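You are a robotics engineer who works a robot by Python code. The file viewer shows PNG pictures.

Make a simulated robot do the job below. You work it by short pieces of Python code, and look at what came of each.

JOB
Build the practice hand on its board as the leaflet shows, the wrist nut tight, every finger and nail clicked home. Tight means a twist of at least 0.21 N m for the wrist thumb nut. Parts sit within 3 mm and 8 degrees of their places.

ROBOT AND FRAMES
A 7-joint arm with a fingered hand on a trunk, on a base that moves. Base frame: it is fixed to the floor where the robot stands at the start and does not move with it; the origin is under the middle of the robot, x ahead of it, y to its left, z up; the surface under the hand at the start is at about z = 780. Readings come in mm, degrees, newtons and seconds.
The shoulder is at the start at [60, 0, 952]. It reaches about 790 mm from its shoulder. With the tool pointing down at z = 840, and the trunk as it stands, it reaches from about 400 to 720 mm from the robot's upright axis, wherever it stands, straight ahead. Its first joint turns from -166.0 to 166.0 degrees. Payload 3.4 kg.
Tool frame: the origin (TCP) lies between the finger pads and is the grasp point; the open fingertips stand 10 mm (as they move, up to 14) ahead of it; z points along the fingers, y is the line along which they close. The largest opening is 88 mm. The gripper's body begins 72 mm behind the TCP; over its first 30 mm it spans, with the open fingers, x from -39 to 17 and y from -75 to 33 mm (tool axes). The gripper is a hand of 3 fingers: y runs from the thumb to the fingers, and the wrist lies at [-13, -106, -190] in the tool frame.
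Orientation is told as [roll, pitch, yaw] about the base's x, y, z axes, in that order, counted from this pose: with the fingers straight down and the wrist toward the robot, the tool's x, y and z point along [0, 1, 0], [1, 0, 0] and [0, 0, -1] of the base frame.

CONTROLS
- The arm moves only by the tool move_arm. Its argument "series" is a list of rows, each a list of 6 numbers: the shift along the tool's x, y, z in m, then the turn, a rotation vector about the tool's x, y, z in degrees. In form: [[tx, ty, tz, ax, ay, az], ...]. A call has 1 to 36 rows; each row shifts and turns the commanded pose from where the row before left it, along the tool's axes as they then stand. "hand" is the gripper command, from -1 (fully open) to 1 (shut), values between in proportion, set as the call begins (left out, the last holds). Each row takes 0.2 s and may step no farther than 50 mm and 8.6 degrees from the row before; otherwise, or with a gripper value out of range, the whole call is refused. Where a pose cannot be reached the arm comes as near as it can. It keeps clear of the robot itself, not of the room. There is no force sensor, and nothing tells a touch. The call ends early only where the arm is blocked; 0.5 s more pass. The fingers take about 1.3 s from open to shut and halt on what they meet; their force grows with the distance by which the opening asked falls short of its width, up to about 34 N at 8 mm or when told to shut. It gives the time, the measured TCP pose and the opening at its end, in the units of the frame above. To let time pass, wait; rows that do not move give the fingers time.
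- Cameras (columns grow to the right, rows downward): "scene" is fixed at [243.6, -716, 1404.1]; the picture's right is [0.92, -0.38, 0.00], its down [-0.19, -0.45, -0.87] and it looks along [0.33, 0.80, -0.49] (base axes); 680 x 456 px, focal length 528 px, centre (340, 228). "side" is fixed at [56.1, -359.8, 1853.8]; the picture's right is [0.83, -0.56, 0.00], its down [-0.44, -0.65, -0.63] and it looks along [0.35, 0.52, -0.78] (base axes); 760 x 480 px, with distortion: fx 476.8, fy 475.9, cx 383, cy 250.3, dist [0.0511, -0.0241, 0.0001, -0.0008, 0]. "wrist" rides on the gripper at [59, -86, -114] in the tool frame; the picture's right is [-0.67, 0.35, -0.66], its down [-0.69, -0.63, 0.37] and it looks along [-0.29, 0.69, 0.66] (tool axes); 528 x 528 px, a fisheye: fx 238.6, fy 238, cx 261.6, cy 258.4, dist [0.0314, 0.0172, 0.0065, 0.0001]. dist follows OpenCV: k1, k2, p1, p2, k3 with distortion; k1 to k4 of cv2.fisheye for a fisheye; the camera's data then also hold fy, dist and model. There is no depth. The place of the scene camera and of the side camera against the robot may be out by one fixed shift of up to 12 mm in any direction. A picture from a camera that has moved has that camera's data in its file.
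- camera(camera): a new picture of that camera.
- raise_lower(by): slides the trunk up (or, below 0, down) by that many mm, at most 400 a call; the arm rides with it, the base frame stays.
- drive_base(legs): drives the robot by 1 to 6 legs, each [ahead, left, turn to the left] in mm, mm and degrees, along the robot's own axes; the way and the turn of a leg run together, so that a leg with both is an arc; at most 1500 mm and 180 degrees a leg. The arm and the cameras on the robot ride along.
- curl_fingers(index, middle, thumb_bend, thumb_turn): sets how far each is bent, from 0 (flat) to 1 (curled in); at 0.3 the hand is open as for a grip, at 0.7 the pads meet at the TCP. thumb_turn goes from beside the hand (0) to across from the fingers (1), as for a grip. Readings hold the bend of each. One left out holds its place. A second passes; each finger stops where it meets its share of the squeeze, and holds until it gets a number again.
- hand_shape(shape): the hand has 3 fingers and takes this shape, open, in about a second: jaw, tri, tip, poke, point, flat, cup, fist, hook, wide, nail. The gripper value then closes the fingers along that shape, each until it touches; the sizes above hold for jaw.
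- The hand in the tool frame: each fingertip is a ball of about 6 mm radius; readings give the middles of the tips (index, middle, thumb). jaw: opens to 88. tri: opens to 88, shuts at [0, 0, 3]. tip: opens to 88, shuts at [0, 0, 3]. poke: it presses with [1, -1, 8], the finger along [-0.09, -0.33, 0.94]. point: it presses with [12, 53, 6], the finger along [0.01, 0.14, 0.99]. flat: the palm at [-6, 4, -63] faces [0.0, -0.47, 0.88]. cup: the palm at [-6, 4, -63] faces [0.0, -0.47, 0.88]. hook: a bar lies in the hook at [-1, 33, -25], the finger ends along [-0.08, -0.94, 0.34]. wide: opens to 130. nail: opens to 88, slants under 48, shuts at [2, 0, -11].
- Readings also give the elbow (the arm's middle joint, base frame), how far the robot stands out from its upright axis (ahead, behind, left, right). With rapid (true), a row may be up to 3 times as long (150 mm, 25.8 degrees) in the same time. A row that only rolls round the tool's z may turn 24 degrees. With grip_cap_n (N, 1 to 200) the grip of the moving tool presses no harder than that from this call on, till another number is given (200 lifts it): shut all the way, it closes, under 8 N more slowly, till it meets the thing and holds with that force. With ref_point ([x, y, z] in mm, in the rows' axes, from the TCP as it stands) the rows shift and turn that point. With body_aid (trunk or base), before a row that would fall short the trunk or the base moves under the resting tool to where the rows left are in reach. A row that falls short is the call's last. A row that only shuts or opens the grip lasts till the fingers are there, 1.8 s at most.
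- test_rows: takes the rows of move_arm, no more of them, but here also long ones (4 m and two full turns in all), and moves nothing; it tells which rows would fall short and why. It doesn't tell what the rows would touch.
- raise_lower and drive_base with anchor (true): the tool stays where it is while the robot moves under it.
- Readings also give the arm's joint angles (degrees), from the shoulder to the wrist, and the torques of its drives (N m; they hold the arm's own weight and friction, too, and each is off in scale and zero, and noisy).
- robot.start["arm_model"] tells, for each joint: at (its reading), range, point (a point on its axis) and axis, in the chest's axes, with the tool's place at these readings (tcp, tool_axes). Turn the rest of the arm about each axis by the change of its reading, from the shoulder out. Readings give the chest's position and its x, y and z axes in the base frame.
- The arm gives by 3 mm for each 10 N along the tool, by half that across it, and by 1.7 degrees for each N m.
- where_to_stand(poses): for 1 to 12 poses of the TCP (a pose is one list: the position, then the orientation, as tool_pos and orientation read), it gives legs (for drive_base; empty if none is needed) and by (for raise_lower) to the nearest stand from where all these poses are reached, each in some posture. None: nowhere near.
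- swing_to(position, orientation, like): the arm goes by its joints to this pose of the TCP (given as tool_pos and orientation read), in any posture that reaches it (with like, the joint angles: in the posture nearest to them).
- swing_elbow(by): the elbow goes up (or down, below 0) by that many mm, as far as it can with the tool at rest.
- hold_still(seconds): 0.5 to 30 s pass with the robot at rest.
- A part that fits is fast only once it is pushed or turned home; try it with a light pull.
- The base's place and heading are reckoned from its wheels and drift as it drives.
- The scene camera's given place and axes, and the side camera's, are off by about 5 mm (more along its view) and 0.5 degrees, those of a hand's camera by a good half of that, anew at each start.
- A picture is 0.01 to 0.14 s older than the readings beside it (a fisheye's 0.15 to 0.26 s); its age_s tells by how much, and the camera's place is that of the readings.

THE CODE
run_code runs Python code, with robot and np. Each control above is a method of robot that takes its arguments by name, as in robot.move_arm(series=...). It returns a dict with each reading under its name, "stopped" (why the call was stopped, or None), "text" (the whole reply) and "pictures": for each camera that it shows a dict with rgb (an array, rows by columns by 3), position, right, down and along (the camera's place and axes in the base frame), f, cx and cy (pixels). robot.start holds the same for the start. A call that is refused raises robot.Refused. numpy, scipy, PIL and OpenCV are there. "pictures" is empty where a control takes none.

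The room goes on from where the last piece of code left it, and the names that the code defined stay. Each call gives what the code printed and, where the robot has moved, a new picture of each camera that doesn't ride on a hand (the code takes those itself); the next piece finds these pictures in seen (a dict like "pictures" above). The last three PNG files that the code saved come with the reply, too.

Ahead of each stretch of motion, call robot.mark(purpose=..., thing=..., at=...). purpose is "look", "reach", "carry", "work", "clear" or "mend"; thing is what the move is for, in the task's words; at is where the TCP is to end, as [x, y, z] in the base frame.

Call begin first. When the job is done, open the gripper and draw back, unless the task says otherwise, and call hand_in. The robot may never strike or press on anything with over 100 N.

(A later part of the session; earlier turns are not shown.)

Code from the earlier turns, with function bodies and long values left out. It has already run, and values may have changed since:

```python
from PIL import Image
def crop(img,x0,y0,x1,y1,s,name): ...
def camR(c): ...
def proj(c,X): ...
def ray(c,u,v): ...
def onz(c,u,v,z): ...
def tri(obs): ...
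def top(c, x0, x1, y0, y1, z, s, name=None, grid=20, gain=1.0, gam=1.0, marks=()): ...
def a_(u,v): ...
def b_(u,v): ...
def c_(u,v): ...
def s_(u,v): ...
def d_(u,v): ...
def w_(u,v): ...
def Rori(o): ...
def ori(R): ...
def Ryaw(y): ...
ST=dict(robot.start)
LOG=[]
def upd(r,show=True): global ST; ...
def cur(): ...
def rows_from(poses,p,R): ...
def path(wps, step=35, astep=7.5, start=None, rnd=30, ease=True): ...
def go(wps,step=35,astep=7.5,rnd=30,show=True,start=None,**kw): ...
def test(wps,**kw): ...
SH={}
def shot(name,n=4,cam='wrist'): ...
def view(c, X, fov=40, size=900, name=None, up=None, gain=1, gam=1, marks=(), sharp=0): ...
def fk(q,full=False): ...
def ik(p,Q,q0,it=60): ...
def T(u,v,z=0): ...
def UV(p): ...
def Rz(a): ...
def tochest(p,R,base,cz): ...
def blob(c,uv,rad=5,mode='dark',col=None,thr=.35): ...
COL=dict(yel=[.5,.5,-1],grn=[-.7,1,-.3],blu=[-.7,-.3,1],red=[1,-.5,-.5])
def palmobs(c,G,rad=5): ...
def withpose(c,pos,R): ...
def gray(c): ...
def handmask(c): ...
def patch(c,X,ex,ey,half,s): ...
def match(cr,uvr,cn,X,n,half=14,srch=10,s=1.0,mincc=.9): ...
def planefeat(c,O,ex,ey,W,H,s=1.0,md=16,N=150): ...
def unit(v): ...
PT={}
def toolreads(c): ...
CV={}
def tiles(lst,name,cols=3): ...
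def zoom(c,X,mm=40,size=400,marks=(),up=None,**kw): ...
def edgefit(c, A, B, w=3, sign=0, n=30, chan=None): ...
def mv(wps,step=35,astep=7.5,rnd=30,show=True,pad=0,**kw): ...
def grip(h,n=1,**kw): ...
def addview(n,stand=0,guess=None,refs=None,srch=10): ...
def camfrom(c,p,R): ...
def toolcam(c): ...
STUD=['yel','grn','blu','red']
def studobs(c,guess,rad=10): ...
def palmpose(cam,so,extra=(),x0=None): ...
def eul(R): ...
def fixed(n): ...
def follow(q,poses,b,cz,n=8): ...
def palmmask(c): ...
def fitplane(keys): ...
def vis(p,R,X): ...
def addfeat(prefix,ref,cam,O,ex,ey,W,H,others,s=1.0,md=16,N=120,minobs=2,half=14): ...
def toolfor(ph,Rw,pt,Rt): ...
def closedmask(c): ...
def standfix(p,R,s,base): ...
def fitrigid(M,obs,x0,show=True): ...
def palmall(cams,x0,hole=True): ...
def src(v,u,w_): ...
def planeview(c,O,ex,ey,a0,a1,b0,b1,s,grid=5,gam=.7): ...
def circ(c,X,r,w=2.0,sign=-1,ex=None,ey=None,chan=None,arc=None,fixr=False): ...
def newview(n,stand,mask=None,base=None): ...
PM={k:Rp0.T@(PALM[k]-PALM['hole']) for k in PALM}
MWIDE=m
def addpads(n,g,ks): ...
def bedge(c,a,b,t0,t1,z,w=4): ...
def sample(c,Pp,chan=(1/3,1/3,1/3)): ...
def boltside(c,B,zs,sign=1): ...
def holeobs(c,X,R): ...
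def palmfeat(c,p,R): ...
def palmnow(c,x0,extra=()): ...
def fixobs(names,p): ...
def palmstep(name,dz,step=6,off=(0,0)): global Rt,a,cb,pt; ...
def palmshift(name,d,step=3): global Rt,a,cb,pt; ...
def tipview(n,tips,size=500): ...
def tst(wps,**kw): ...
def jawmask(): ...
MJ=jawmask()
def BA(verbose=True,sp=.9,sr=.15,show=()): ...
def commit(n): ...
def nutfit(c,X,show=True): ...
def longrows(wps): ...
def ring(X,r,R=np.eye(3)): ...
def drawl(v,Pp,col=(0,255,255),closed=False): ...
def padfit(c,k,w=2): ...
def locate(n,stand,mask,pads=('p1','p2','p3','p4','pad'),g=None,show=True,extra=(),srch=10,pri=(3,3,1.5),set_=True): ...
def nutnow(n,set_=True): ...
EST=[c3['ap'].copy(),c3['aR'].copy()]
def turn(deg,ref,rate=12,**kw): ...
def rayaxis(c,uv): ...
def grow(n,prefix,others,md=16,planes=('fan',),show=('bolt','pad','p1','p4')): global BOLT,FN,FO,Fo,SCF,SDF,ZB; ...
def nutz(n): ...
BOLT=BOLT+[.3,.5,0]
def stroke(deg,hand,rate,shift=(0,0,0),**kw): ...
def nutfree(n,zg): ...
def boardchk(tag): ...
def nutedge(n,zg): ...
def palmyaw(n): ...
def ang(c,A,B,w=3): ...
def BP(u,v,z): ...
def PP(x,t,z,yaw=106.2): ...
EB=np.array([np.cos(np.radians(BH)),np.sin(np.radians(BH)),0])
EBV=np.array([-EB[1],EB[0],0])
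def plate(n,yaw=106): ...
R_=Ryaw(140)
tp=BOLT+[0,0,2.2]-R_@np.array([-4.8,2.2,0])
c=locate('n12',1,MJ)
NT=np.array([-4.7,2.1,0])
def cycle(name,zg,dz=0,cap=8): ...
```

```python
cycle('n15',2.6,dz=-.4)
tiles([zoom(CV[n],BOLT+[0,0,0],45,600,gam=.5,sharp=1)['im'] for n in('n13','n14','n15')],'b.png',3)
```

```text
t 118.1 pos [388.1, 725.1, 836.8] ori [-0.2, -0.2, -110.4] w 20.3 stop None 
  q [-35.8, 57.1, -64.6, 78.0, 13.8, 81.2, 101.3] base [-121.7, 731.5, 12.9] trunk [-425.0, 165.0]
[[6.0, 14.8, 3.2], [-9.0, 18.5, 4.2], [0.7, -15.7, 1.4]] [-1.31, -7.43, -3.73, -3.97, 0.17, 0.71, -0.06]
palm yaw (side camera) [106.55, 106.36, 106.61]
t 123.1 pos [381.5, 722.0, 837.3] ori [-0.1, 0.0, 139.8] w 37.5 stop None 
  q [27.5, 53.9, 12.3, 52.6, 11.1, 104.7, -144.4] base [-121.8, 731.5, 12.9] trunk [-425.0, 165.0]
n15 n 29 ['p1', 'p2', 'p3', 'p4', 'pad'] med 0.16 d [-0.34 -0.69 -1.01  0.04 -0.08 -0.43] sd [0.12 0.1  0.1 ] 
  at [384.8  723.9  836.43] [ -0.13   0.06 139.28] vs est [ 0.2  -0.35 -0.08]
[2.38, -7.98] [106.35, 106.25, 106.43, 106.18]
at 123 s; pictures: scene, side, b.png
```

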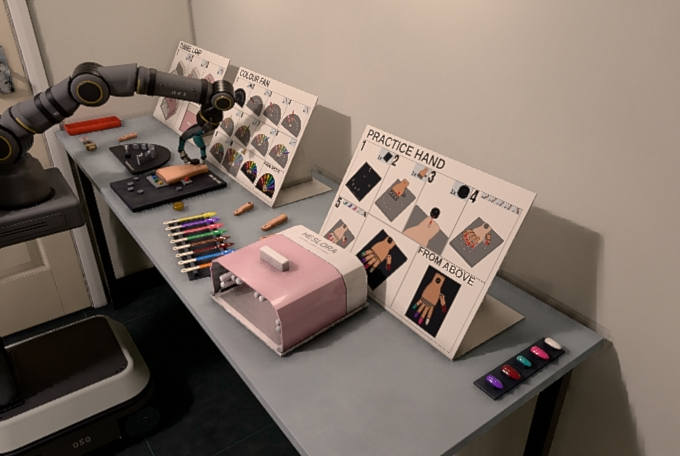

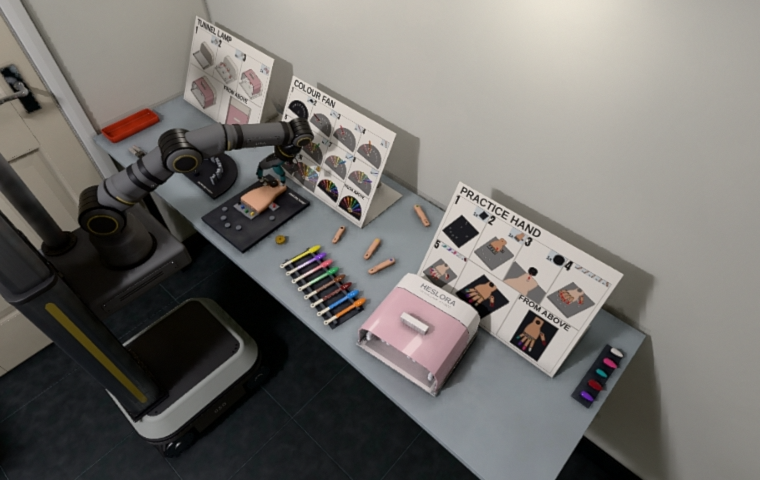

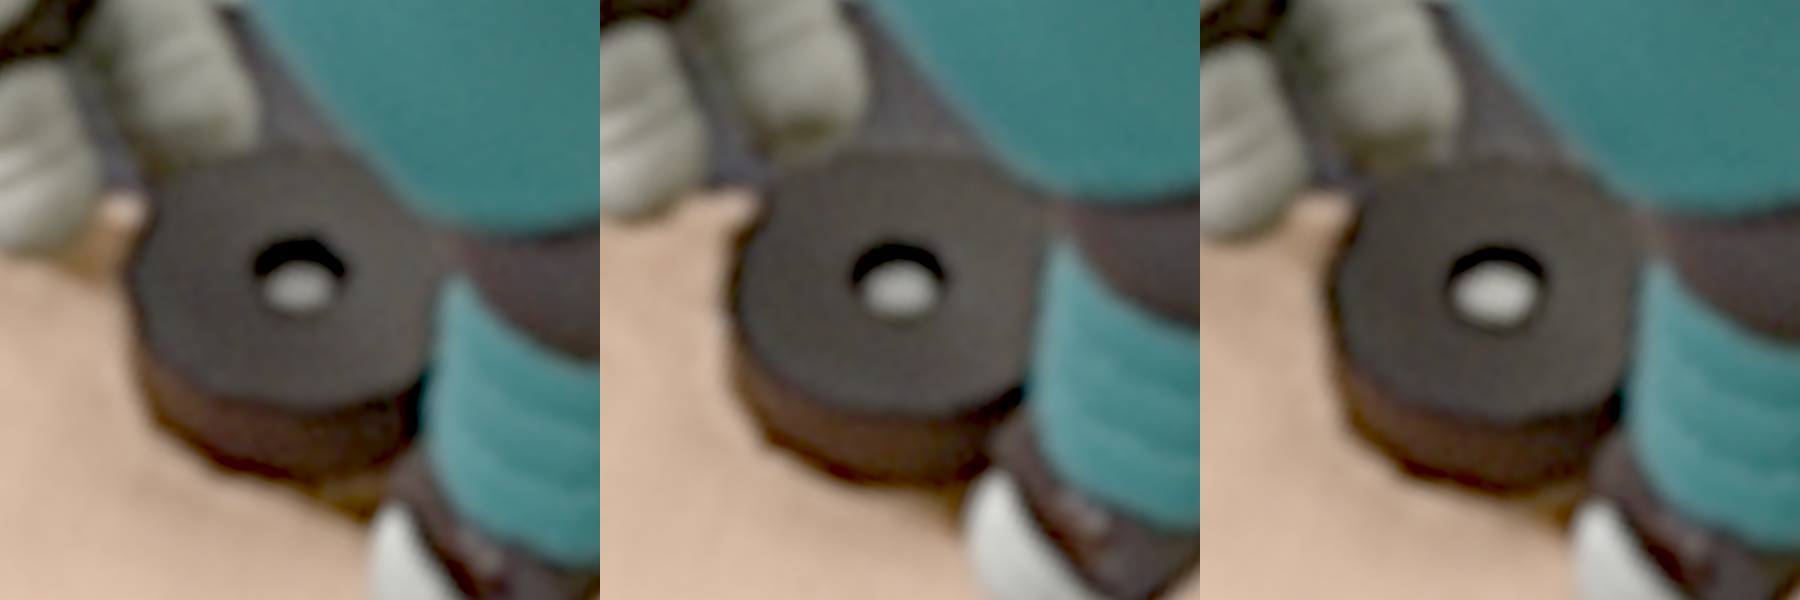

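```python
EST=[CV['n15']['ap'].copy(),CV['n15']['aR'].copy()]
tgt=BP(-86,9.9,807.5)
robot.mark(purpose='mend',thing='palm',at=[float(v) for v in tgt])
mv([(EST[0]+[0,0,20],EST[1]),(BP(-80,3,850),105),(BP(-86,5,825),105),(BP(-86,5.5,807),105)],step=22,astep=7,rnd=10,hand=-0.62)
shot('q3',4);c=locate('q3',1,MWIDE);lat=(c['ap']-BOLT)@EBV;print(lat,palmyaw('q3'))
mv([(EST[0]+(9.7-lat)*EBV,EST[1])],step=3)
shot('q4',4);c=locate('q4',1,MWIDE)
print(palmyaw('q4'),plate('q4',104.8),'tool lateral',(c['ap']-BOLT)@EBV)
```

```text
t 125.5 pos [297.9, 708.9, 809.4] ori [0.2, 0.0, 105.4] w 103.2 stop None 
  q [39.0, 29.2, 9.5, 99.3, 26.8, 75.0, -134.7] base [-121.8, 731.5, 12.9] trunk [-425.0, 165.0]
q3 n 37 ['p1', 'p2', 'p3', 'p4', 'pad'] med 0.15 d [-0.03  0.71 -0.36 -0.02  0.01  0.02] sd [0.06 0.06 0.1 ] 
  at [301.42 712.28 808.73] [  0.18   0.11 105.37] vs est [-0.19 -0.72  1.73]
4.848249892253013 [106.03, 105.94, 106.12, 106.54]
t 126.6 pos [295.4, 714.0, 806.9] ori [0.2, 0.0, 105.5] w 103.3 stop None 
  q [38.7, 28.8, 9.7, 100.1, 27.0, 74.5, -134.5] base [-121.8, 731.5, 12.9] trunk [-425.0, 165.0]
q4 n 39 ['p1', 'p2', 'p3', 'p4', 'pad'] med 0.11 d [ 1.21 -0.65 -0.41 -0.   -0.04 -0.02] sd [0.06 0.06 0.09] 
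  at [300.   716.16 806.8 ] [  0.15   0.12 105.43] vs est [-0.2  -0.81 -1.93]
[105.92, 105.9, 106.05, 106.38] (104.9, 0.02) tool lateral 8.969326127119874
at 127 s; pictures: scene, side
```

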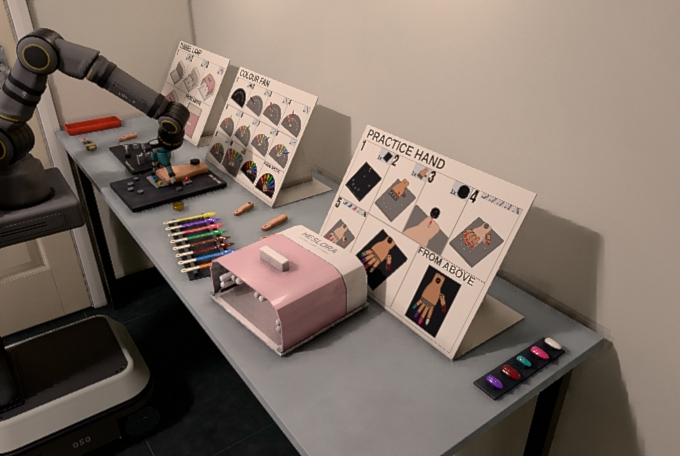

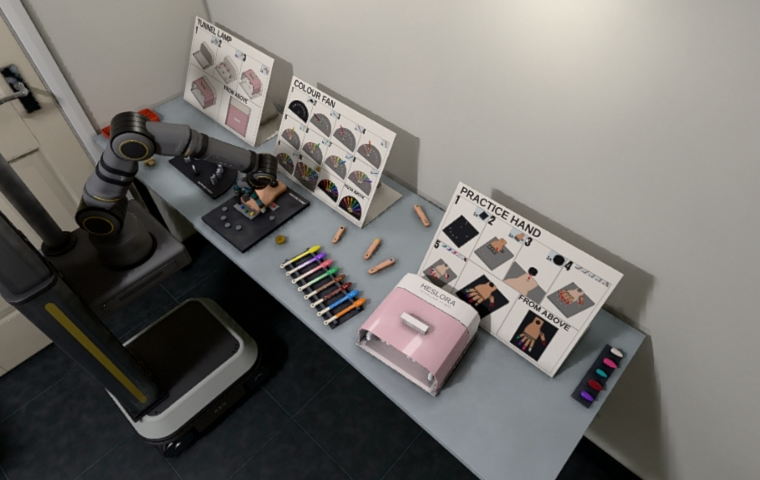

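```python
mv([(EST[0]+1.4*EBV,EST[1])],step=3,pad=1)
shot('q5',4);c=locate('q5',1,MWIDE);print(ST['fingertips'],ST['joint torques'])
def plate(n,yaw=105.3): c=CV[n];r=edgefit(c,PP(-35,129,803,yaw),PP(35,129,803,yaw),4);return round(r[2],2),round(r[3],2),round(float((BOLT-(r[0]+r[1])/2)@EB),1)
print(palmyaw('q5'),[plate(n) for n in('q0','q1','q2','q3','q4','q5')],'tool lateral',(c['ap']-BOLT)@EBV)
```

```text
t 127.1 pos [295.6, 714.1, 807.9] ori [0.2, 0.0, 105.5] w 103.3 stop None 
  q [38.7, 28.7, 9.7, 100.2, 27.1, 74.4, -134.5] base [-121.8, 731.5, 12.9] trunk [-425.0, 165.0]
q5 n 40 ['p1', 'p2', 'p3', 'p4', 'pad'] med 0.10 d [ 1.12 -0.11 -0.15  0.    0.01  0.06] sd [0.06 0.06 0.09] 
  at [300.27 716.64 807.26] [  0.14   0.07 105.44] vs est [ 0.62 -0.88  0.46]
[[4.8, 58.5, -2.2], [-8.9, 58.9, -0.9], [0.2, -58.9, -4.3]] [-0.66, -6.71, 1.78, -3.49, 0.47, 0.43, 0.0]
[105.89, 105.79, 105.99, 106.4] [(105.67, 0.03, 130.7), (104.63, 0.04, 130.5), (104.51, 0.04, 130.5), (105.58, 0.05, 130.5), (105.47, 0.04, 130.5), (105.43, 0.05, 130.5)] tool lateral 9.361959648731633
at 127 s; pictures: scene, side
```

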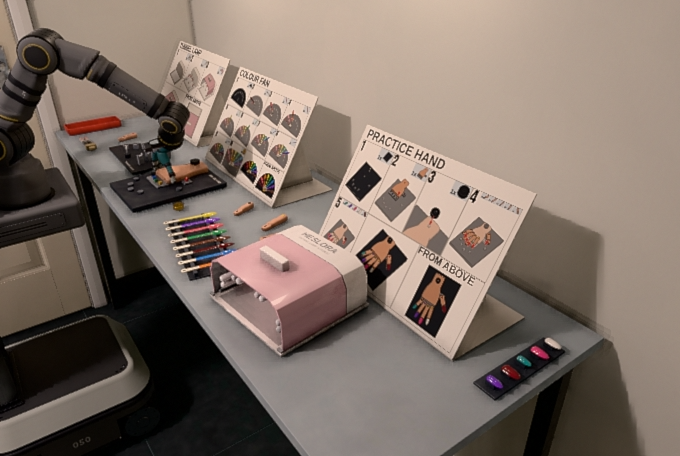

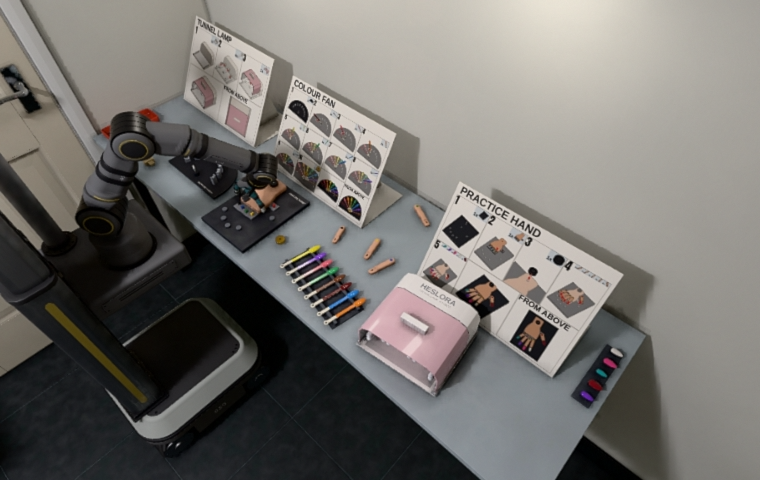

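```python
for n in('q0','q2','q3','q5'):
    c=CV[n];r=edgefit(c,BP(-215,-100,796),BP(-215,60,796),12);r=edgefit(c,r[0],r[1],3)
    r2=edgefit(c,BP(-120,-111,796),BP(20,-111,796),4)
    s1=edgefit(c,PP(-40.5,104,803,105.3),PP(-40.5,127,803,105.3),3);s2=edgefit(c,PP(40,118,803,105.3),PP(40,127,803,105.3),4)
    print(n,'front',round(r[2],2),round(r[3],2),'right',round(r2[2],2),round(r2[3],2),'plate',plate(n),'plate side lateral',((s1[0]+s1[1])/2-BOLT)@EBV,((s2[0]+s2[1])/2-BOLT)@EBV)
Image.fromarray(np.hstack([planeview(CV[n],np.r_[BOLT[:2],803.5],-EBV,EB,-70,70,-200,-80,5.5,10) for n in('q2','q5')])).save('a.png')
```

```text
q0 front 104.46 0.01 right 14.64 0.02 plate (105.67, 0.03, 130.7) plate side lateral -43.10159587882667 40.50594149209727
q2 front 104.44 0.02 right 14.64 0.02 plate (104.51, 0.04, 130.5) plate side lateral -41.19716887268896 41.86242025148558
q3 front 104.42 0.03 right 14.65 0.02 plate (105.58, 0.05, 130.5) plate side lateral -43.04317631608797 40.46921533496341
q5 front 104.45 0.02 right 14.63 0.02 plate (105.43, 0.05, 130.5) plate side lateral -42.8110026979367 40.58944055193079
at 127 s; pictures: a.png
```

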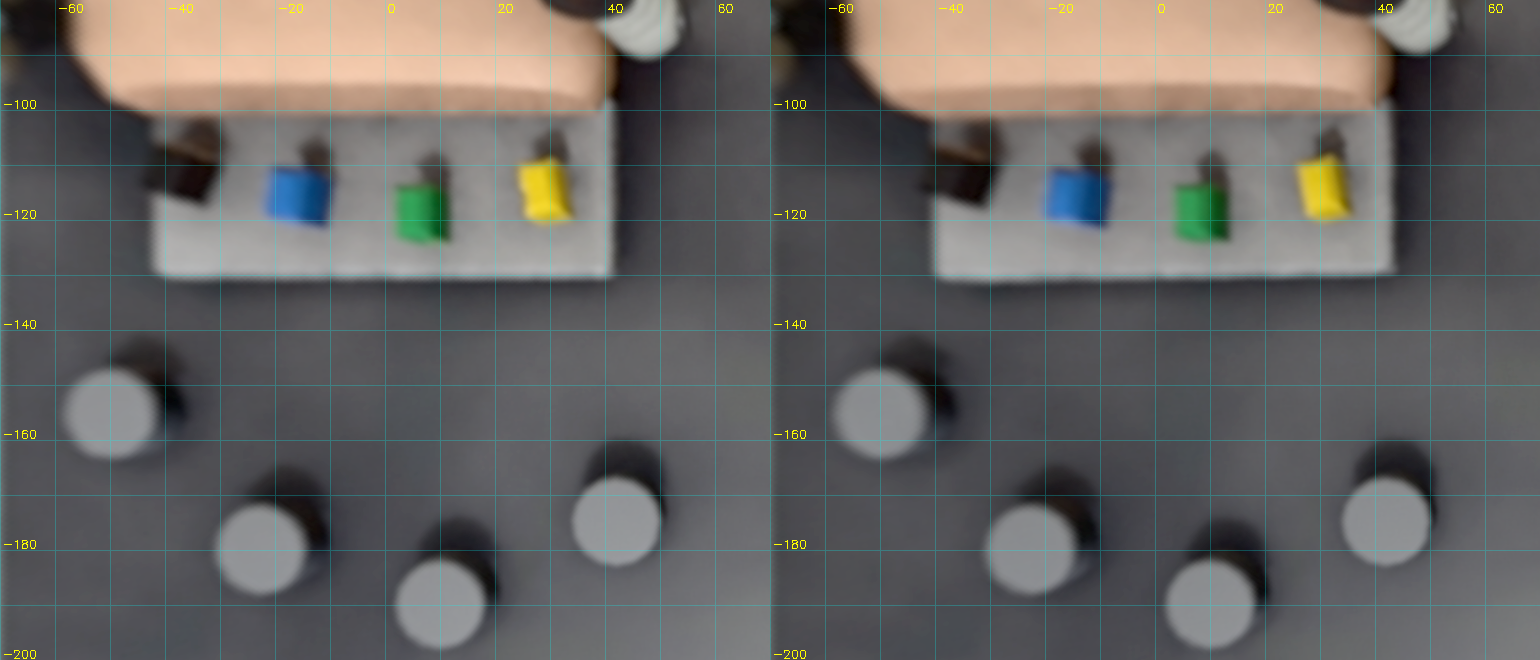

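```python
mv([(EST[0]+1.1*EBV,EST[1])],step=3,pad=2)
shot('q6',4);c=locate('q6',1,MWIDE,pads=());print(ST['fingertips'],ST['joint torques'])
print([np.round(padfit(c,k)[0]-PT[k],2) for k in('p1','p4','pad')])
c=locate('q6',1,MWIDE)
print(palmyaw('q6'),plate('q6'),'tool lateral',(c['ap']-BOLT)@EBV);boardchk('b')
```

```text
t 127.9 pos [296.0, 714.9, 807.6] ori [0.2, 0.1, 105.5] w 104.6 stop None 
  q [38.5, 28.5, 9.8, 100.4, 27.1, 74.2, -134.4] base [-121.8, 731.5, 12.9] trunk [-425.0, 165.0]
q6 n 34 [] med 0.15 d [-0.12  0.53 -0.18  0.02 -0.04 -0.02] sd [0.66 0.12 0.45] 
  at [299.46 718.25 807.32] [  0.12   0.18 105.41] vs est [-0.54  0.55  0.06]
[[4.8, 58.5, -2.2], [-8.9, 58.9, -0.9], [1.4, -59.9, -3.6]] [-0.86, -5.94, 1.97, -3.59, 0.58, 0.53, -0.01]
[array([-0.37, -0.12,  0.  ]), array([-0.38,  0.01,  0.  ]), array([-0.18, -0.08,  0.  ])]
q6 n 39 ['p1', 'p2', 'p3', 'p4', 'pad'] med 0.15 d [ 0.15  0.6  -0.32  0.03 -0.04  0.  ] sd [0.06 0.05 0.09] 
  at [299.73 718.31 807.18] [  0.11   0.16 105.43] vs est [ 0.27  0.06 -0.14]
[105.71, 105.64, 105.75, 106.22] (105.22, 0.05, 130.5) tool lateral 11.118047475095155
pad shifts px [[-0.2, -0.0], [-0.0, 0.0], [0.1, -0.0], [-0.0, 0.0], [-0.0, 0.0], [0.1, -0.0]]
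at 128 s; pictures: scene, side
```

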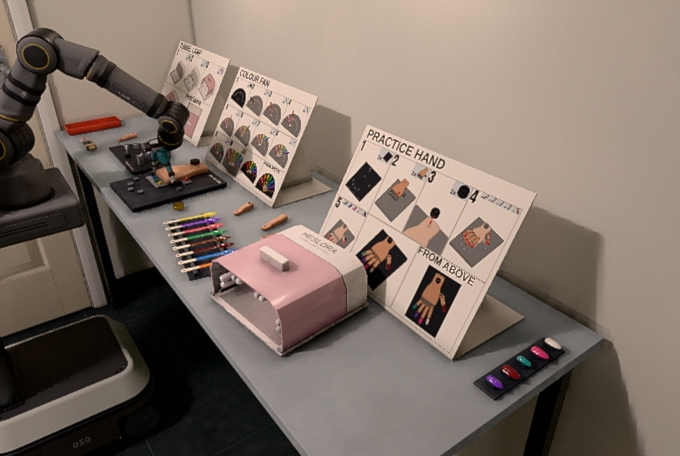

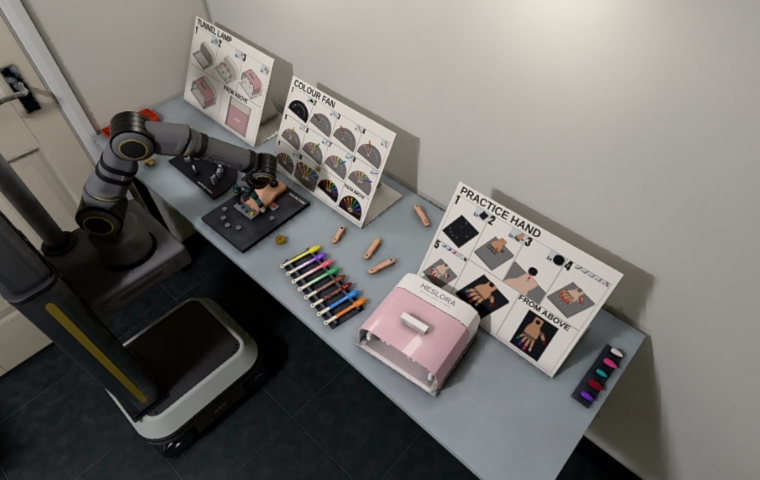

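```python
mv([(EST[0]+1.3*EBV,EST[1])],step=3,pad=2)
shot('q7',4);c=locate('q7',1,MWIDE,pads=(),set_=False);print(ST['fingertips'],ST['joint torques'])
print([np.round(padfit(c,k)[0]-PT[k],2) for k in('p1','p4','pad')])
c=locate('q7',1,MWIDE)
print(palmyaw('q7'),plate('q7'),'tool lateral',(c['ap']-BOLT)@EBV);boardchk('b')
```

```text
t 129.0 pos [296.1, 716.4, 809.2] ori [0.2, 0.0, 105.4] w 104.6 stop None 
  q [38.5, 28.4, 9.8, 100.5, 27.2, 74.2, -134.3] base [-121.8, 731.5, 12.9] trunk [-425.0, 165.0]
q7 n 37 [] med 0.14 d [-0.28  0.12 -0.69 -0.01 -0.01  0.02] sd [0.67 0.12 0.45] 
  at [299.31 718.9  807.92] [  0.15   0.1  105.38] vs est [-0.09 -0.67  0.74]
[[4.8, 58.5, -2.2], [-8.9, 58.9, -0.9], [1.4, -59.9, -3.6]] [-1.26, -6.44, 2.46, -3.68, 0.7, 0.59, -0.01]
[array([-0.48,  0.02,  0.  ]), array([-0.55, -0.02,  0.  ]), array([-0.23, -0.13,  0.  ])]
q7 n 41 ['p1', 'p2', 'p3', 'p4', 'pad'] med 0.14 d [ 0.09  0.24 -0.92  0.01 -0.03  0.05] sd [0.06 0.06 0.09] 
  at [299.69 719.02 807.68] [  0.13   0.08 105.41] vs est [ 0.29 -0.55  0.51]
[105.19, 105.15, 105.26, 105.65] (104.78, 0.04, 130.5) tool lateral 11.812520518917545
pad shifts px [[-0.2, -0.0], [-0.0, 0.0], [0.1, -0.1], [-0.0, 0.0], [0.0, 0.0], [0.1, -0.0]]
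at 129 s; pictures: scene, side
```

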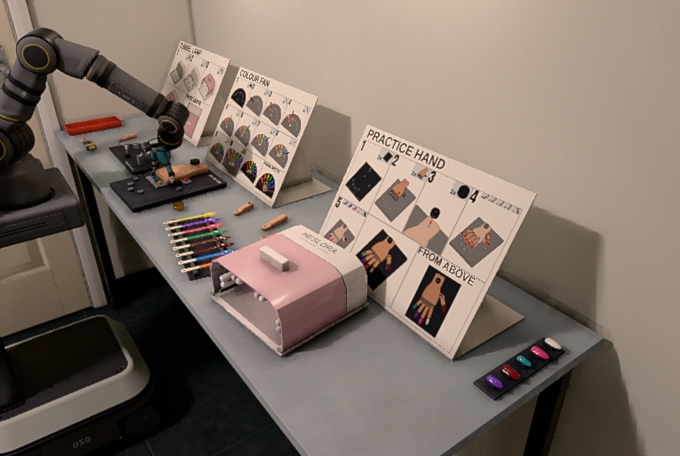

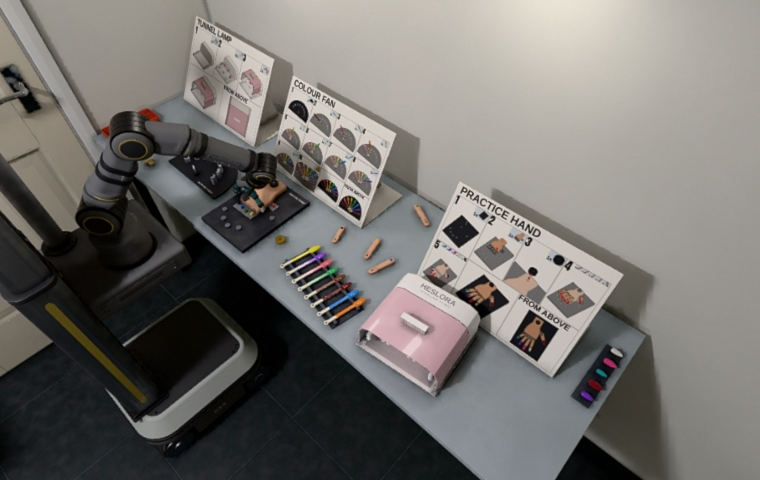

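```python
R_=Ryaw(140);tp=BOLT+[0,0,2.6]-R_@np.array([-4.7,2.1,0])
robot.mark(purpose='reach',thing='wrist thumb nut',at=[float(v) for v in tp])
EST[0]=EST[0]+1.0*EBV
mv([(EST[0]-6*EBV+[0,0,3],EST[1]),(BP(-82,5,848),106),(tp+[0,0,24],136)],step=22,astep=7,rnd=6)
mv([(tp+[0,0,16],140),(tp,140)],step=10,rnd=4,hand=0.42)
shot('n16',6);c=locate('n16',1,MJ);print(nutedge('n16',2.4),palmyaw('n16'),'nut in tool',c['aR'].T@(BOLT+[0,0,2.4]-c['ap']))
```

```text
t 131.2 pos [381.3, 722.7, 859.8] ori [0.0, -0.2, 136.0] w 102.7 stop None 
  q [28.7, 51.8, 13.7, 52.3, 12.4, 106.1, -140.0] base [-121.8, 731.5, 12.9] trunk [-425.0, 165.0]
t 132.7 pos [381.0, 723.3, 836.8] ori [0.2, -0.3, 140.2] w 41.2 stop None 
  q [27.9, 54.5, 13.7, 52.1, 10.0, 105.0, -143.9] base [-121.8, 731.5, 12.9] trunk [-425.0, 165.0]
n16 n 28 ['p1', 'p2', 'p3'] med 0.17 d [-0.2  -0.45 -0.46  0.27 -0.15  0.01] sd [0.13 0.12 0.13] 
  at [384.6  725.84 835.7 ] [ -0.13  -0.3  140.13] vs est [-0.21  1.43  0.04]
[2.61, -7.87] [105.76, 105.58, 105.85, 105.58] nut in tool [-3.74  1.01  0.26]
at 133 s; pictures: scene, side
```

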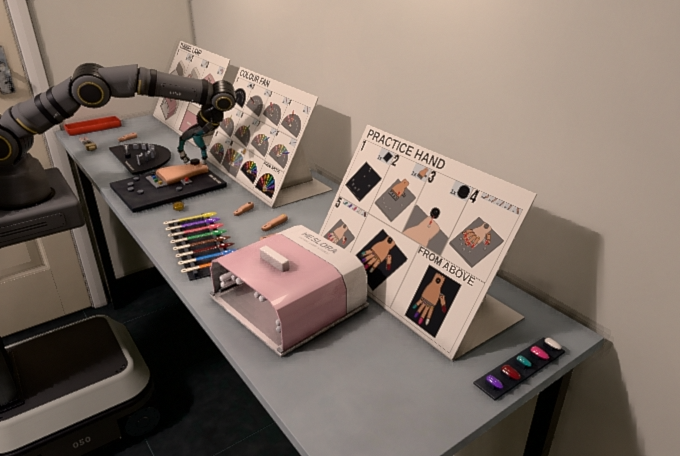

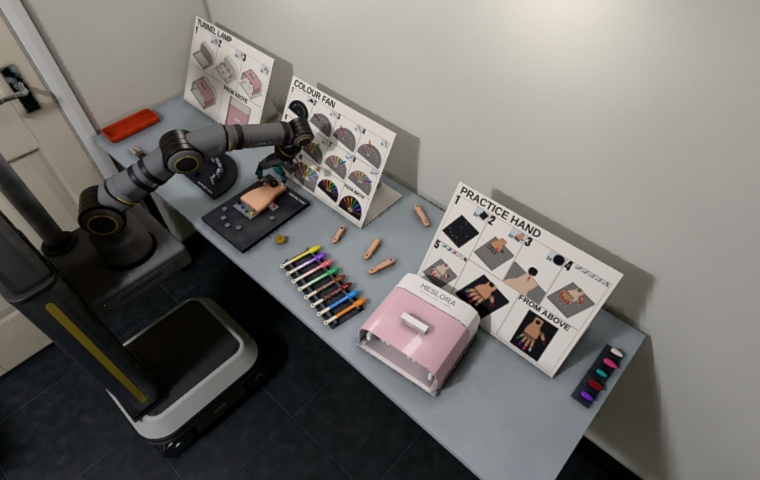

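```python
def wrench(q,dtau):
    p,Q,pts,ax=fk(np.array(q),True);X=p+Q@NT
    J=np.vstack([np.cross(ax,X-pts).T/1000,ax.T]).T   # tau = J @ wrench applied by the tool
    S=np.array([.35,.4,.35,.3,.1,.1,.05]);pr=np.array([8,8,8,.15,.15,1.])
    A=np.vstack([J/S[:,None],np.diag(1/pr)]);w=np.linalg.lstsq(A,np.r_[np.array(dtau)/S,np.zeros(6)],rcond=None)[0]
    return w,np.sqrt(np.diag(np.linalg.inv(A.T@A)))
print('free',ST['joint torques'])
robot.mark(purpose='work',thing='wrist thumb nut',at=[float(v) for v in EST[0]])
NT=np.array([-3.9,1.3,0])
TQ=[(ST['joint angles'],ST['joint torques'])]
stroke(35,1,8,grip_cap_n=16);print(ST['fingertips'],ST['joint torques']);TQ.append((ST['joint angles'],ST['joint torques']))
print(wrench(ST['joint angles'],np.array(ST['joint torques'])-[.3,-8,0,-4.9,.2,.28,-.05]))
shot('n17',6);c=locate('n17',1,MJ,set_=False);print(nutedge('n17',2.4),palmyaw('n17'))
zoom(c,BOLT,45,700,gam=.5,sharp=1,name='a.png');
```

```text
free [0.18, -8.86, 0.99, -5.19, 0.1, 0.27, -0.01]
t 135.7 pos [378.6, 723.6, 835.8] ori [0.2, 0.1, 105.4] w 18.6 stop None 
  q [33.2, 41.9, 10.0, 73.1, 25.8, 84.5, -123.9] base [-121.7, 731.5, 12.9] trunk [-425.0, 165.0]
[[6.3, 11.7, 2.5], [-9.3, 15.0, 2.0], [-1.8, -15.6, 2.0]] [0.48, -8.74, -0.07, -5.47, 0.21, -0.28, 0.04]
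(array([ 1.85, -0.81,  0.29, -0.12,  0.01, -0.16]), array([0.79, 0.58, 0.65, 0.12, 0.14, 0.09]))
n17 n 62 ['p1', 'p2', 'p3', 'p4', 'pad'] med 0.19 d [ 0.46  0.62 -0.8   0.1   0.08  0.52] sd [0.09 0.07 0.09] 
  at [381.41 726.83 834.56] [  0.3   -0.01 105.86] vs est [-1.27 -0.56 -1.16]
code62:8: RuntimeWarning: invalid value encountered in scalar divide
  g=np.gradient(cv2.GaussianBlur(I[None],(0,0),4)[0])*sg;g=np.clip(g-.6*g.max(),0,None);out.append(round(float(zc+(g*zs).sum()/g.sum()),2))
[nan, -8.19] [105.56, 105.59, 105.67, 105.66]
at 136 s; pictures: scene, side, a.png
```

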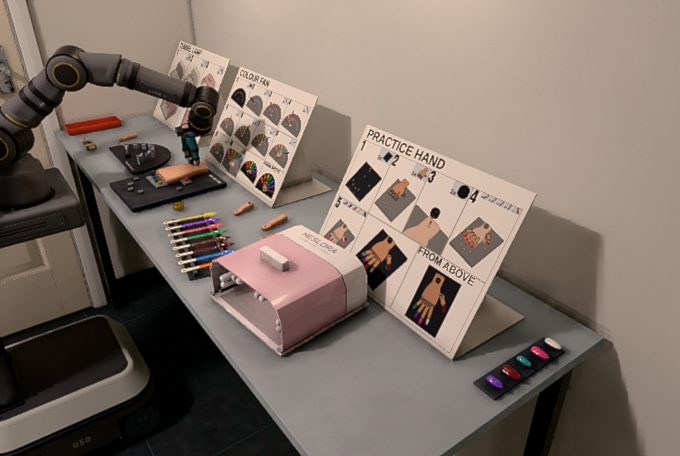

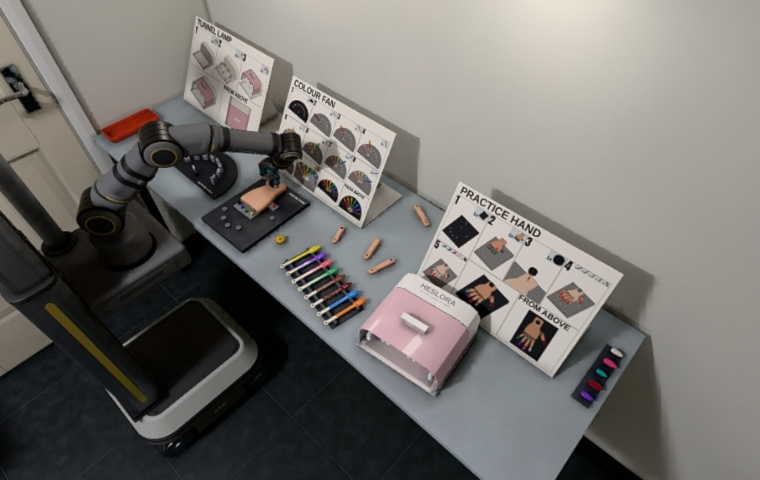

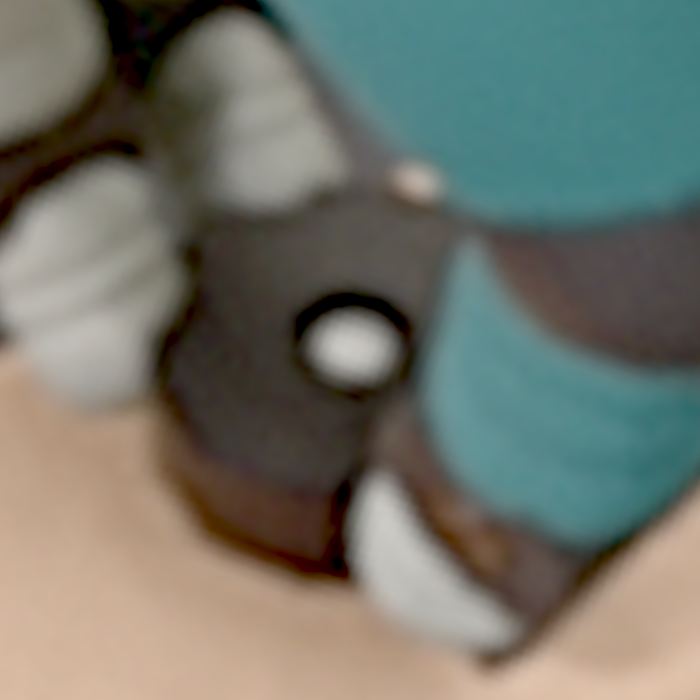

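```python
turn(30,NT,8);print(ST['fingertips'],ST['joint torques']);TQ.append((ST['joint angles'],ST['joint torques']))
shot('n18',6);c=locate('n18',1,MJ,set_=False);print(palmyaw('n18'))
for l in LOG[-60:]:
    if 'joint torques' in l: print(l['time_s'],l['orientation'][2],l['width'],l['joint angles'],l['joint torques'])
tiles([zoom(toolcam(SH[n]),NT,45,700,gam=.5,sharp=1,up=(0,0,-1))['im'] for n in('n17','n18')],'a.png',2)
```

```text
t 137.1 pos [377.8, 726.6, 835.6] ori [0.3, -0.1, 75.5] w 18.6 stop None 
  q [35.1, 30.5, 7.8, 91.4, 37.1, 64.7, -109.0] base [-121.8, 731.5, 12.9] trunk [-425.0, 165.0]
[[6.3, 11.7, 2.5], [-8.9, 16.6, 2.4], [-0.1, -16.0, 1.6]] [1.45, -8.35, -0.48, -6.52, 0.45, -0.51, 0.05]
n18 n 81 ['p1', 'pad'] med 0.10 d [ 0.25 -0.37 -0.02 -0.04  0.06  0.97] sd [0.08 0.08 0.11] 
  at [380.85 729.54 835.07] [ 0.34 -0.01 76.44] vs est [-1.15  0.13 -0.66]
[105.57, 105.47, 105.33, 105.75]
2.1 8.9 87.6 [16.7, 14.3, -14.5, 99.3, 39.3, 43.1, -62.6] [0.68, -6.24, -0.16, -5.42, 0.23, -0.18, -0.04]
3.6 13.0 87.6 [23.2, 26.2, -9.6, 98.2, 50.8, 38.5, -80.0] [0.63, -6.74, -0.34, -5.48, 0.24, -0.09, -0.06]
4.9 13.0 87.6 [25.9, 30.7, -6.7, 99.2, 55.7, 34.6, -86.8] [0.38, -7.73, -0.04, -4.74, 0.23, -0.05, -0.05]
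7.3 13.0 38.7 [25.8, 30.7, -6.7, 99.2, 55.7, 34.6, -86.8] [0.3, -7.44, -0.63, -5.17, 0.09, -0.03, 0.02]
8.9 13.0 38.7 [23.5, 26.0, -9.5, 97.6, 49.8, 39.0, -79.1] [0.16, -8.01, -0.47, -5.65, 0.3, -0.01, 0.05]
11.3 44.8 38.1 [32.3, 16.5, -11.1, 84.1, 40.7, 80.8, -94.9] [0.58, -6.37, -0.41, -6.15, 0.38, 0.14, 0.02]
15.7 57.8 37.8 [32.2, 16.6, -11.1, 84.1, 40.6, 80.9, -94.8] [0.25, -6.44, -0.28, -6.18, 0.48, 0.14, 0.03]
17.9 97.3 0.0 [23.5, 26.9, -1.2, 91.4, 32.0, 85.8, -114.9] [0.09, -6.71, 0.15, -4.7, 0.23, 0.23, -0.04]
19.5 97.3 125.3 [23.5, 26.9, -1.2, 91.4, 32.0, 85.8, -114.9] [0.27, -6.95, -0.01, -4.88, 0.24, 0.22, -0.01]
21.4 73.6 104.4 [30.9, 6.2, -6.7, 122.8, 42.2, 64.5, -121.8] [0.37, -4.71, -0.24, -4.33, 0.15, 0.17, -0.02]
22.7 73.7 104.3 [31.2, 11.7, -6.3, 124.1, 45.2, 59.8, -127.4] [0.31, -4.48, -0.16, -4.01, 0.24, 0.15, -0.05]
24.2 73.7 79.0 [31.2, 11.7, -6.4, 124.1, 45.2, 59.8, -127.3] [0.12, -4.74, -0.28, -4.01, 0.06, 0.25, 0.01]
26.8 104.1 84.4 [28.5, 27.9, -2.5, 92.0, 31.2, 84.1, -131.5] [0.11, -7.23, 0.19, -5.48, 0.24, 0.36, -0.06]
27.8 106.1 78.2 [27.2, 30.7, -2.5, 89.4, 28.6, 85.2, -130.1] [-0.1, -7.53, 0.08, -5.43, 0.21, 0.38, 0.04]
28.5 105.0 78.2 [27.0, 30.8, -2.7, 89.9, 28.7, 84.7, -129.1] [0.23, -8.07, 0.01, -4.99, 0.29, 0.27, -0.06]
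29.9 105.1 79.3 [27.1, 31.4, -2.6, 90.4, 28.8, 83.7, -129.6] [0.16, -7.49, -0.02, -4.84, 0.26, 0.28, -0.06]
31.4 105.0 84.5 [27.5, 33.7, -2.3, 91.2, 29.2, 81.1, -131.3] [0.22, -5.51, 0.15, -3.58, -0.13, -0.15, -0.05]
32.8 105.1 108.1 [27.4, 33.5, -2.4, 91.5, 28.9, 80.9, -131.2] [0.1, -7.63, -0.13, -4.54, 0.15, 0.25, 0.0]
34.3 105.2 105.1 [27.4, 30.1, -2.2, 89.6, 28.5, 85.4, -128.6] [0.29, -6.85, -0.04, -4.89, 0.16, 0.29, 0.02]
38.6 0.2 42.7 [24.0, -25.7, 76.4, 136.3, -15.3, 35.6, 78.5] [-0.11, 1.62, -2.94, -4.64, -0.21, -0.09, -0.07]
41.1 -0.1 42.7 [46.1, -23.0, 102.7, 136.0, -26.3, 29.3, 95.3] [0.66, 3.01, -2.74, -4.21, -0.23, 0.0, -0.05]
42.8 -0.1 21.0 [46.1, -23.0, 102.7, 136.0, -26.3, 29.3, 95.3] [0.22, 2.56, -2.48, -3.91, -0.19, 0.0, -0.01]
48.4 139.8 18.4 [9.9, 56.8, -26.2, 46.5, 37.9, 113.9, -153.5] [-0.18, -9.57, -1.86, -4.54, 0.02, 0.23, -0.05]
49.8 140.2 18.5 [13.7, 53.5, -16.5, 51.6, 29.8, 109.7, -153.3] [0.68, -9.53, -0.88, -4.65, 0.03, 0.24, 0.03]
50.9 140.2 18.6 [13.7, 53.8, -16.3, 52.6, 29.6, 108.6, -153.8] [0.41, -9.07, -1.41, -4.62, -0.09, 0.16, 0.0]
51.6 140.2 18.6 [13.7, 53.9, -16.3, 52.7, 29.6, 108.3, -153.8] [0.51, -8.2, -0.95, -4.37, -0.02, 0.06, -0.05]
52.0 140.2 18.6 [13.7, 53.9, -16.2, 52.9, 29.6, 108.2, -153.9] [0.82, -7.95, -1.44, -3.35, -0.31, 0.01, -0.04]
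55.0 15.3 19.0 [-5.6, 12.9, -29.2, 118.1, 54.3, 24.8, -68.7] [1.21, -4.09, -2.48, -2.1, -0.42, -0.04, -0.06]
57.9 -109.8 19.5 [-40.5, 71.4, -83.0, 78.2, 33.0, 85.8, 89.0] [-0.6, -6.66, -4.2, -1.72, 0.11, 0.75, -0.14]
62.6 140.1 37.7 [15.7, 54.2, -12.4, 52.2, 27.1, 107.7, -152.6] [0.16, -8.91, -0.68, -5.24, 0.03, 0.33, -0.05]
68.0 -109.8 20.2 [-40.6, 70.3, -82.0, 78.6, 31.9, 84.7, 90.1] [-1.26, -7.37, -5.95, -1.2, -0.39, 0.91, -0.14]
72.7 140.2 38.0 [16.6, 54.2, -10.5, 51.9, 25.8, 107.7, -151.9] [0.23, -8.96, -0.63, -5.21, 0.02, 0.33, -0.05]
78.3 -110.0 20.0 [-40.4, 69.6, -80.8, 78.6, 30.8, 84.6, 90.6] [0.03, -7.42, -6.5, -2.24, -0.46, 0.56, -0.05]
83.4 140.5 38.0 [18.5, 53.9, -6.3, 52.2, 23.0, 106.9, -151.0] [-0.15, -8.94, -0.29, -5.21, 0.03, 0.34, -0.05]
85.8 104.8 104.0 [20.2, 29.3, -13.7, 99.6, 36.7, 79.1, -141.4] [0.05, -6.58, -0.57, -4.16, 0.13, 0.19, -0.05]
87.0 105.0 104.2 [19.7, 28.9, -13.4, 100.3, 36.8, 78.6, -141.0] [0.38, -6.85, -0.46, -4.03, 0.2, 0.24, -0.05]
87.3 105.0 104.4 [19.7, 28.9, -13.4, 100.3, 36.8, 78.5, -141.0] [0.13, -6.87, -0.55, -4.27, 0.17, 0.29, 0.0]
89.6 135.7 104.3 [18.8, 51.5, -7.2, 52.0, 25.6, 108.2, -146.3] [0.06, -8.83, -0.18, -5.13, 0.07, 0.33, -0.03]
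91.1 140.1 42.2 [18.2, 53.9, -6.7, 52.2, 23.3, 106.9, -150.5] [0.25, -9.32, -0.44, -4.78, 0.09, 0.22, -0.02]
96.6 -110.0 19.4 [-39.4, 66.1, -76.3, 78.2, 26.1, 83.2, 93.9] [-0.91, -7.28, -4.95, -2.88, -0.01, 0.7, -0.09]
101.6 139.9 38.1 [21.2, 53.5, -0.5, 52.8, 19.3, 105.6, -148.6] [0.52, -8.9, 0.3, -5.24, 0.07, 0.33, -0.06]
102.4 139.9 38.1 [21.3, 53.4, -0.4, 52.6, 19.3, 105.9, -148.5] [0.18, -9.45, 0.05, -5.15, 0.12, 0.31, 0.02]
107.8 -110.3 21.1 [-37.9, 61.5, -70.7, 78.3, 20.1, 81.7, 97.5] [-1.52, -7.54, -4.26, -3.43, 0.11, 0.79, -0.14]
112.5 139.9 36.9 [24.4, 53.5, 6.2, 52.5, 14.9, 105.3, -146.1] [-0.15, -9.53, 0.19, -5.21, 0.06, 0.31, -0.04]
118.1 -110.4 20.3 [-35.8, 57.1, -64.6, 78.0, 13.8, 81.2, 101.3] [-1.31, -7.43, -3.73, -3.97, 0.17, 0.71, -0.06]
123.1 139.8 37.5 [27.5, 53.9, 12.3, 52.6, 11.1, 104.7, -144.4] [-0.14, -9.31, 1.15, -4.61, 0.09, 0.28, -0.06]
125.5 105.4 103.2 [39.0, 29.2, 9.5, 99.3, 26.8, 75.0, -134.7] [0.14, -6.49, 0.65, -4.18, 0.17, 0.17, -0.07]
126.6 105.5 103.3 [38.7, 28.8, 9.7, 100.1, 27.0, 74.5, -134.5] [-0.59, -6.88, 1.33, -4.08, 0.33, 0.46, 0.08]
127.1 105.5 103.3 [38.7, 28.7, 9.7, 100.2, 27.1, 74.4, -134.5] [-0.66, -6.71, 1.78, -3.49, 0.47, 0.43, 0.0]
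127.9 105.5 104.6 [38.5, 28.5, 9.8, 100.4, 27.1, 74.2, -134.4] [-0.86, -5.94, 1.97, -3.59, 0.58, 0.53, -0.01]
129.0 105.4 104.6 [38.5, 28.4, 9.8, 100.5, 27.2, 74.2, -134.3] [-1.26, -6.44, 2.46, -3.68, 0.7, 0.59, -0.01]
131.2 136.0 102.7 [28.7, 51.8, 13.7, 52.3, 12.4, 106.1, -140.0] [-0.04, -8.73, 0.98, -5.2, 0.11, 0.29, -0.06]
132.7 140.2 41.2 [27.9, 54.5, 13.7, 52.1, 10.0, 105.0, -143.9] [0.18, -8.86, 0.99, -5.19, 0.1, 0.27, -0.01]
135.7 105.4 18.6 [33.2, 41.9, 10.0, 73.1, 25.8, 84.5, -123.9] [0.48, -8.74, -0.07, -5.47, 0.21, -0.28, 0.04]
137.1 75.5 18.6 [35.1, 30.5, 7.8, 91.4, 37.1, 64.7, -109.0] [1.45, -8.35, -0.48, -6.52, 0.45, -0.51, 0.05]
at 137 s; pictures: scene, side, a.png
```

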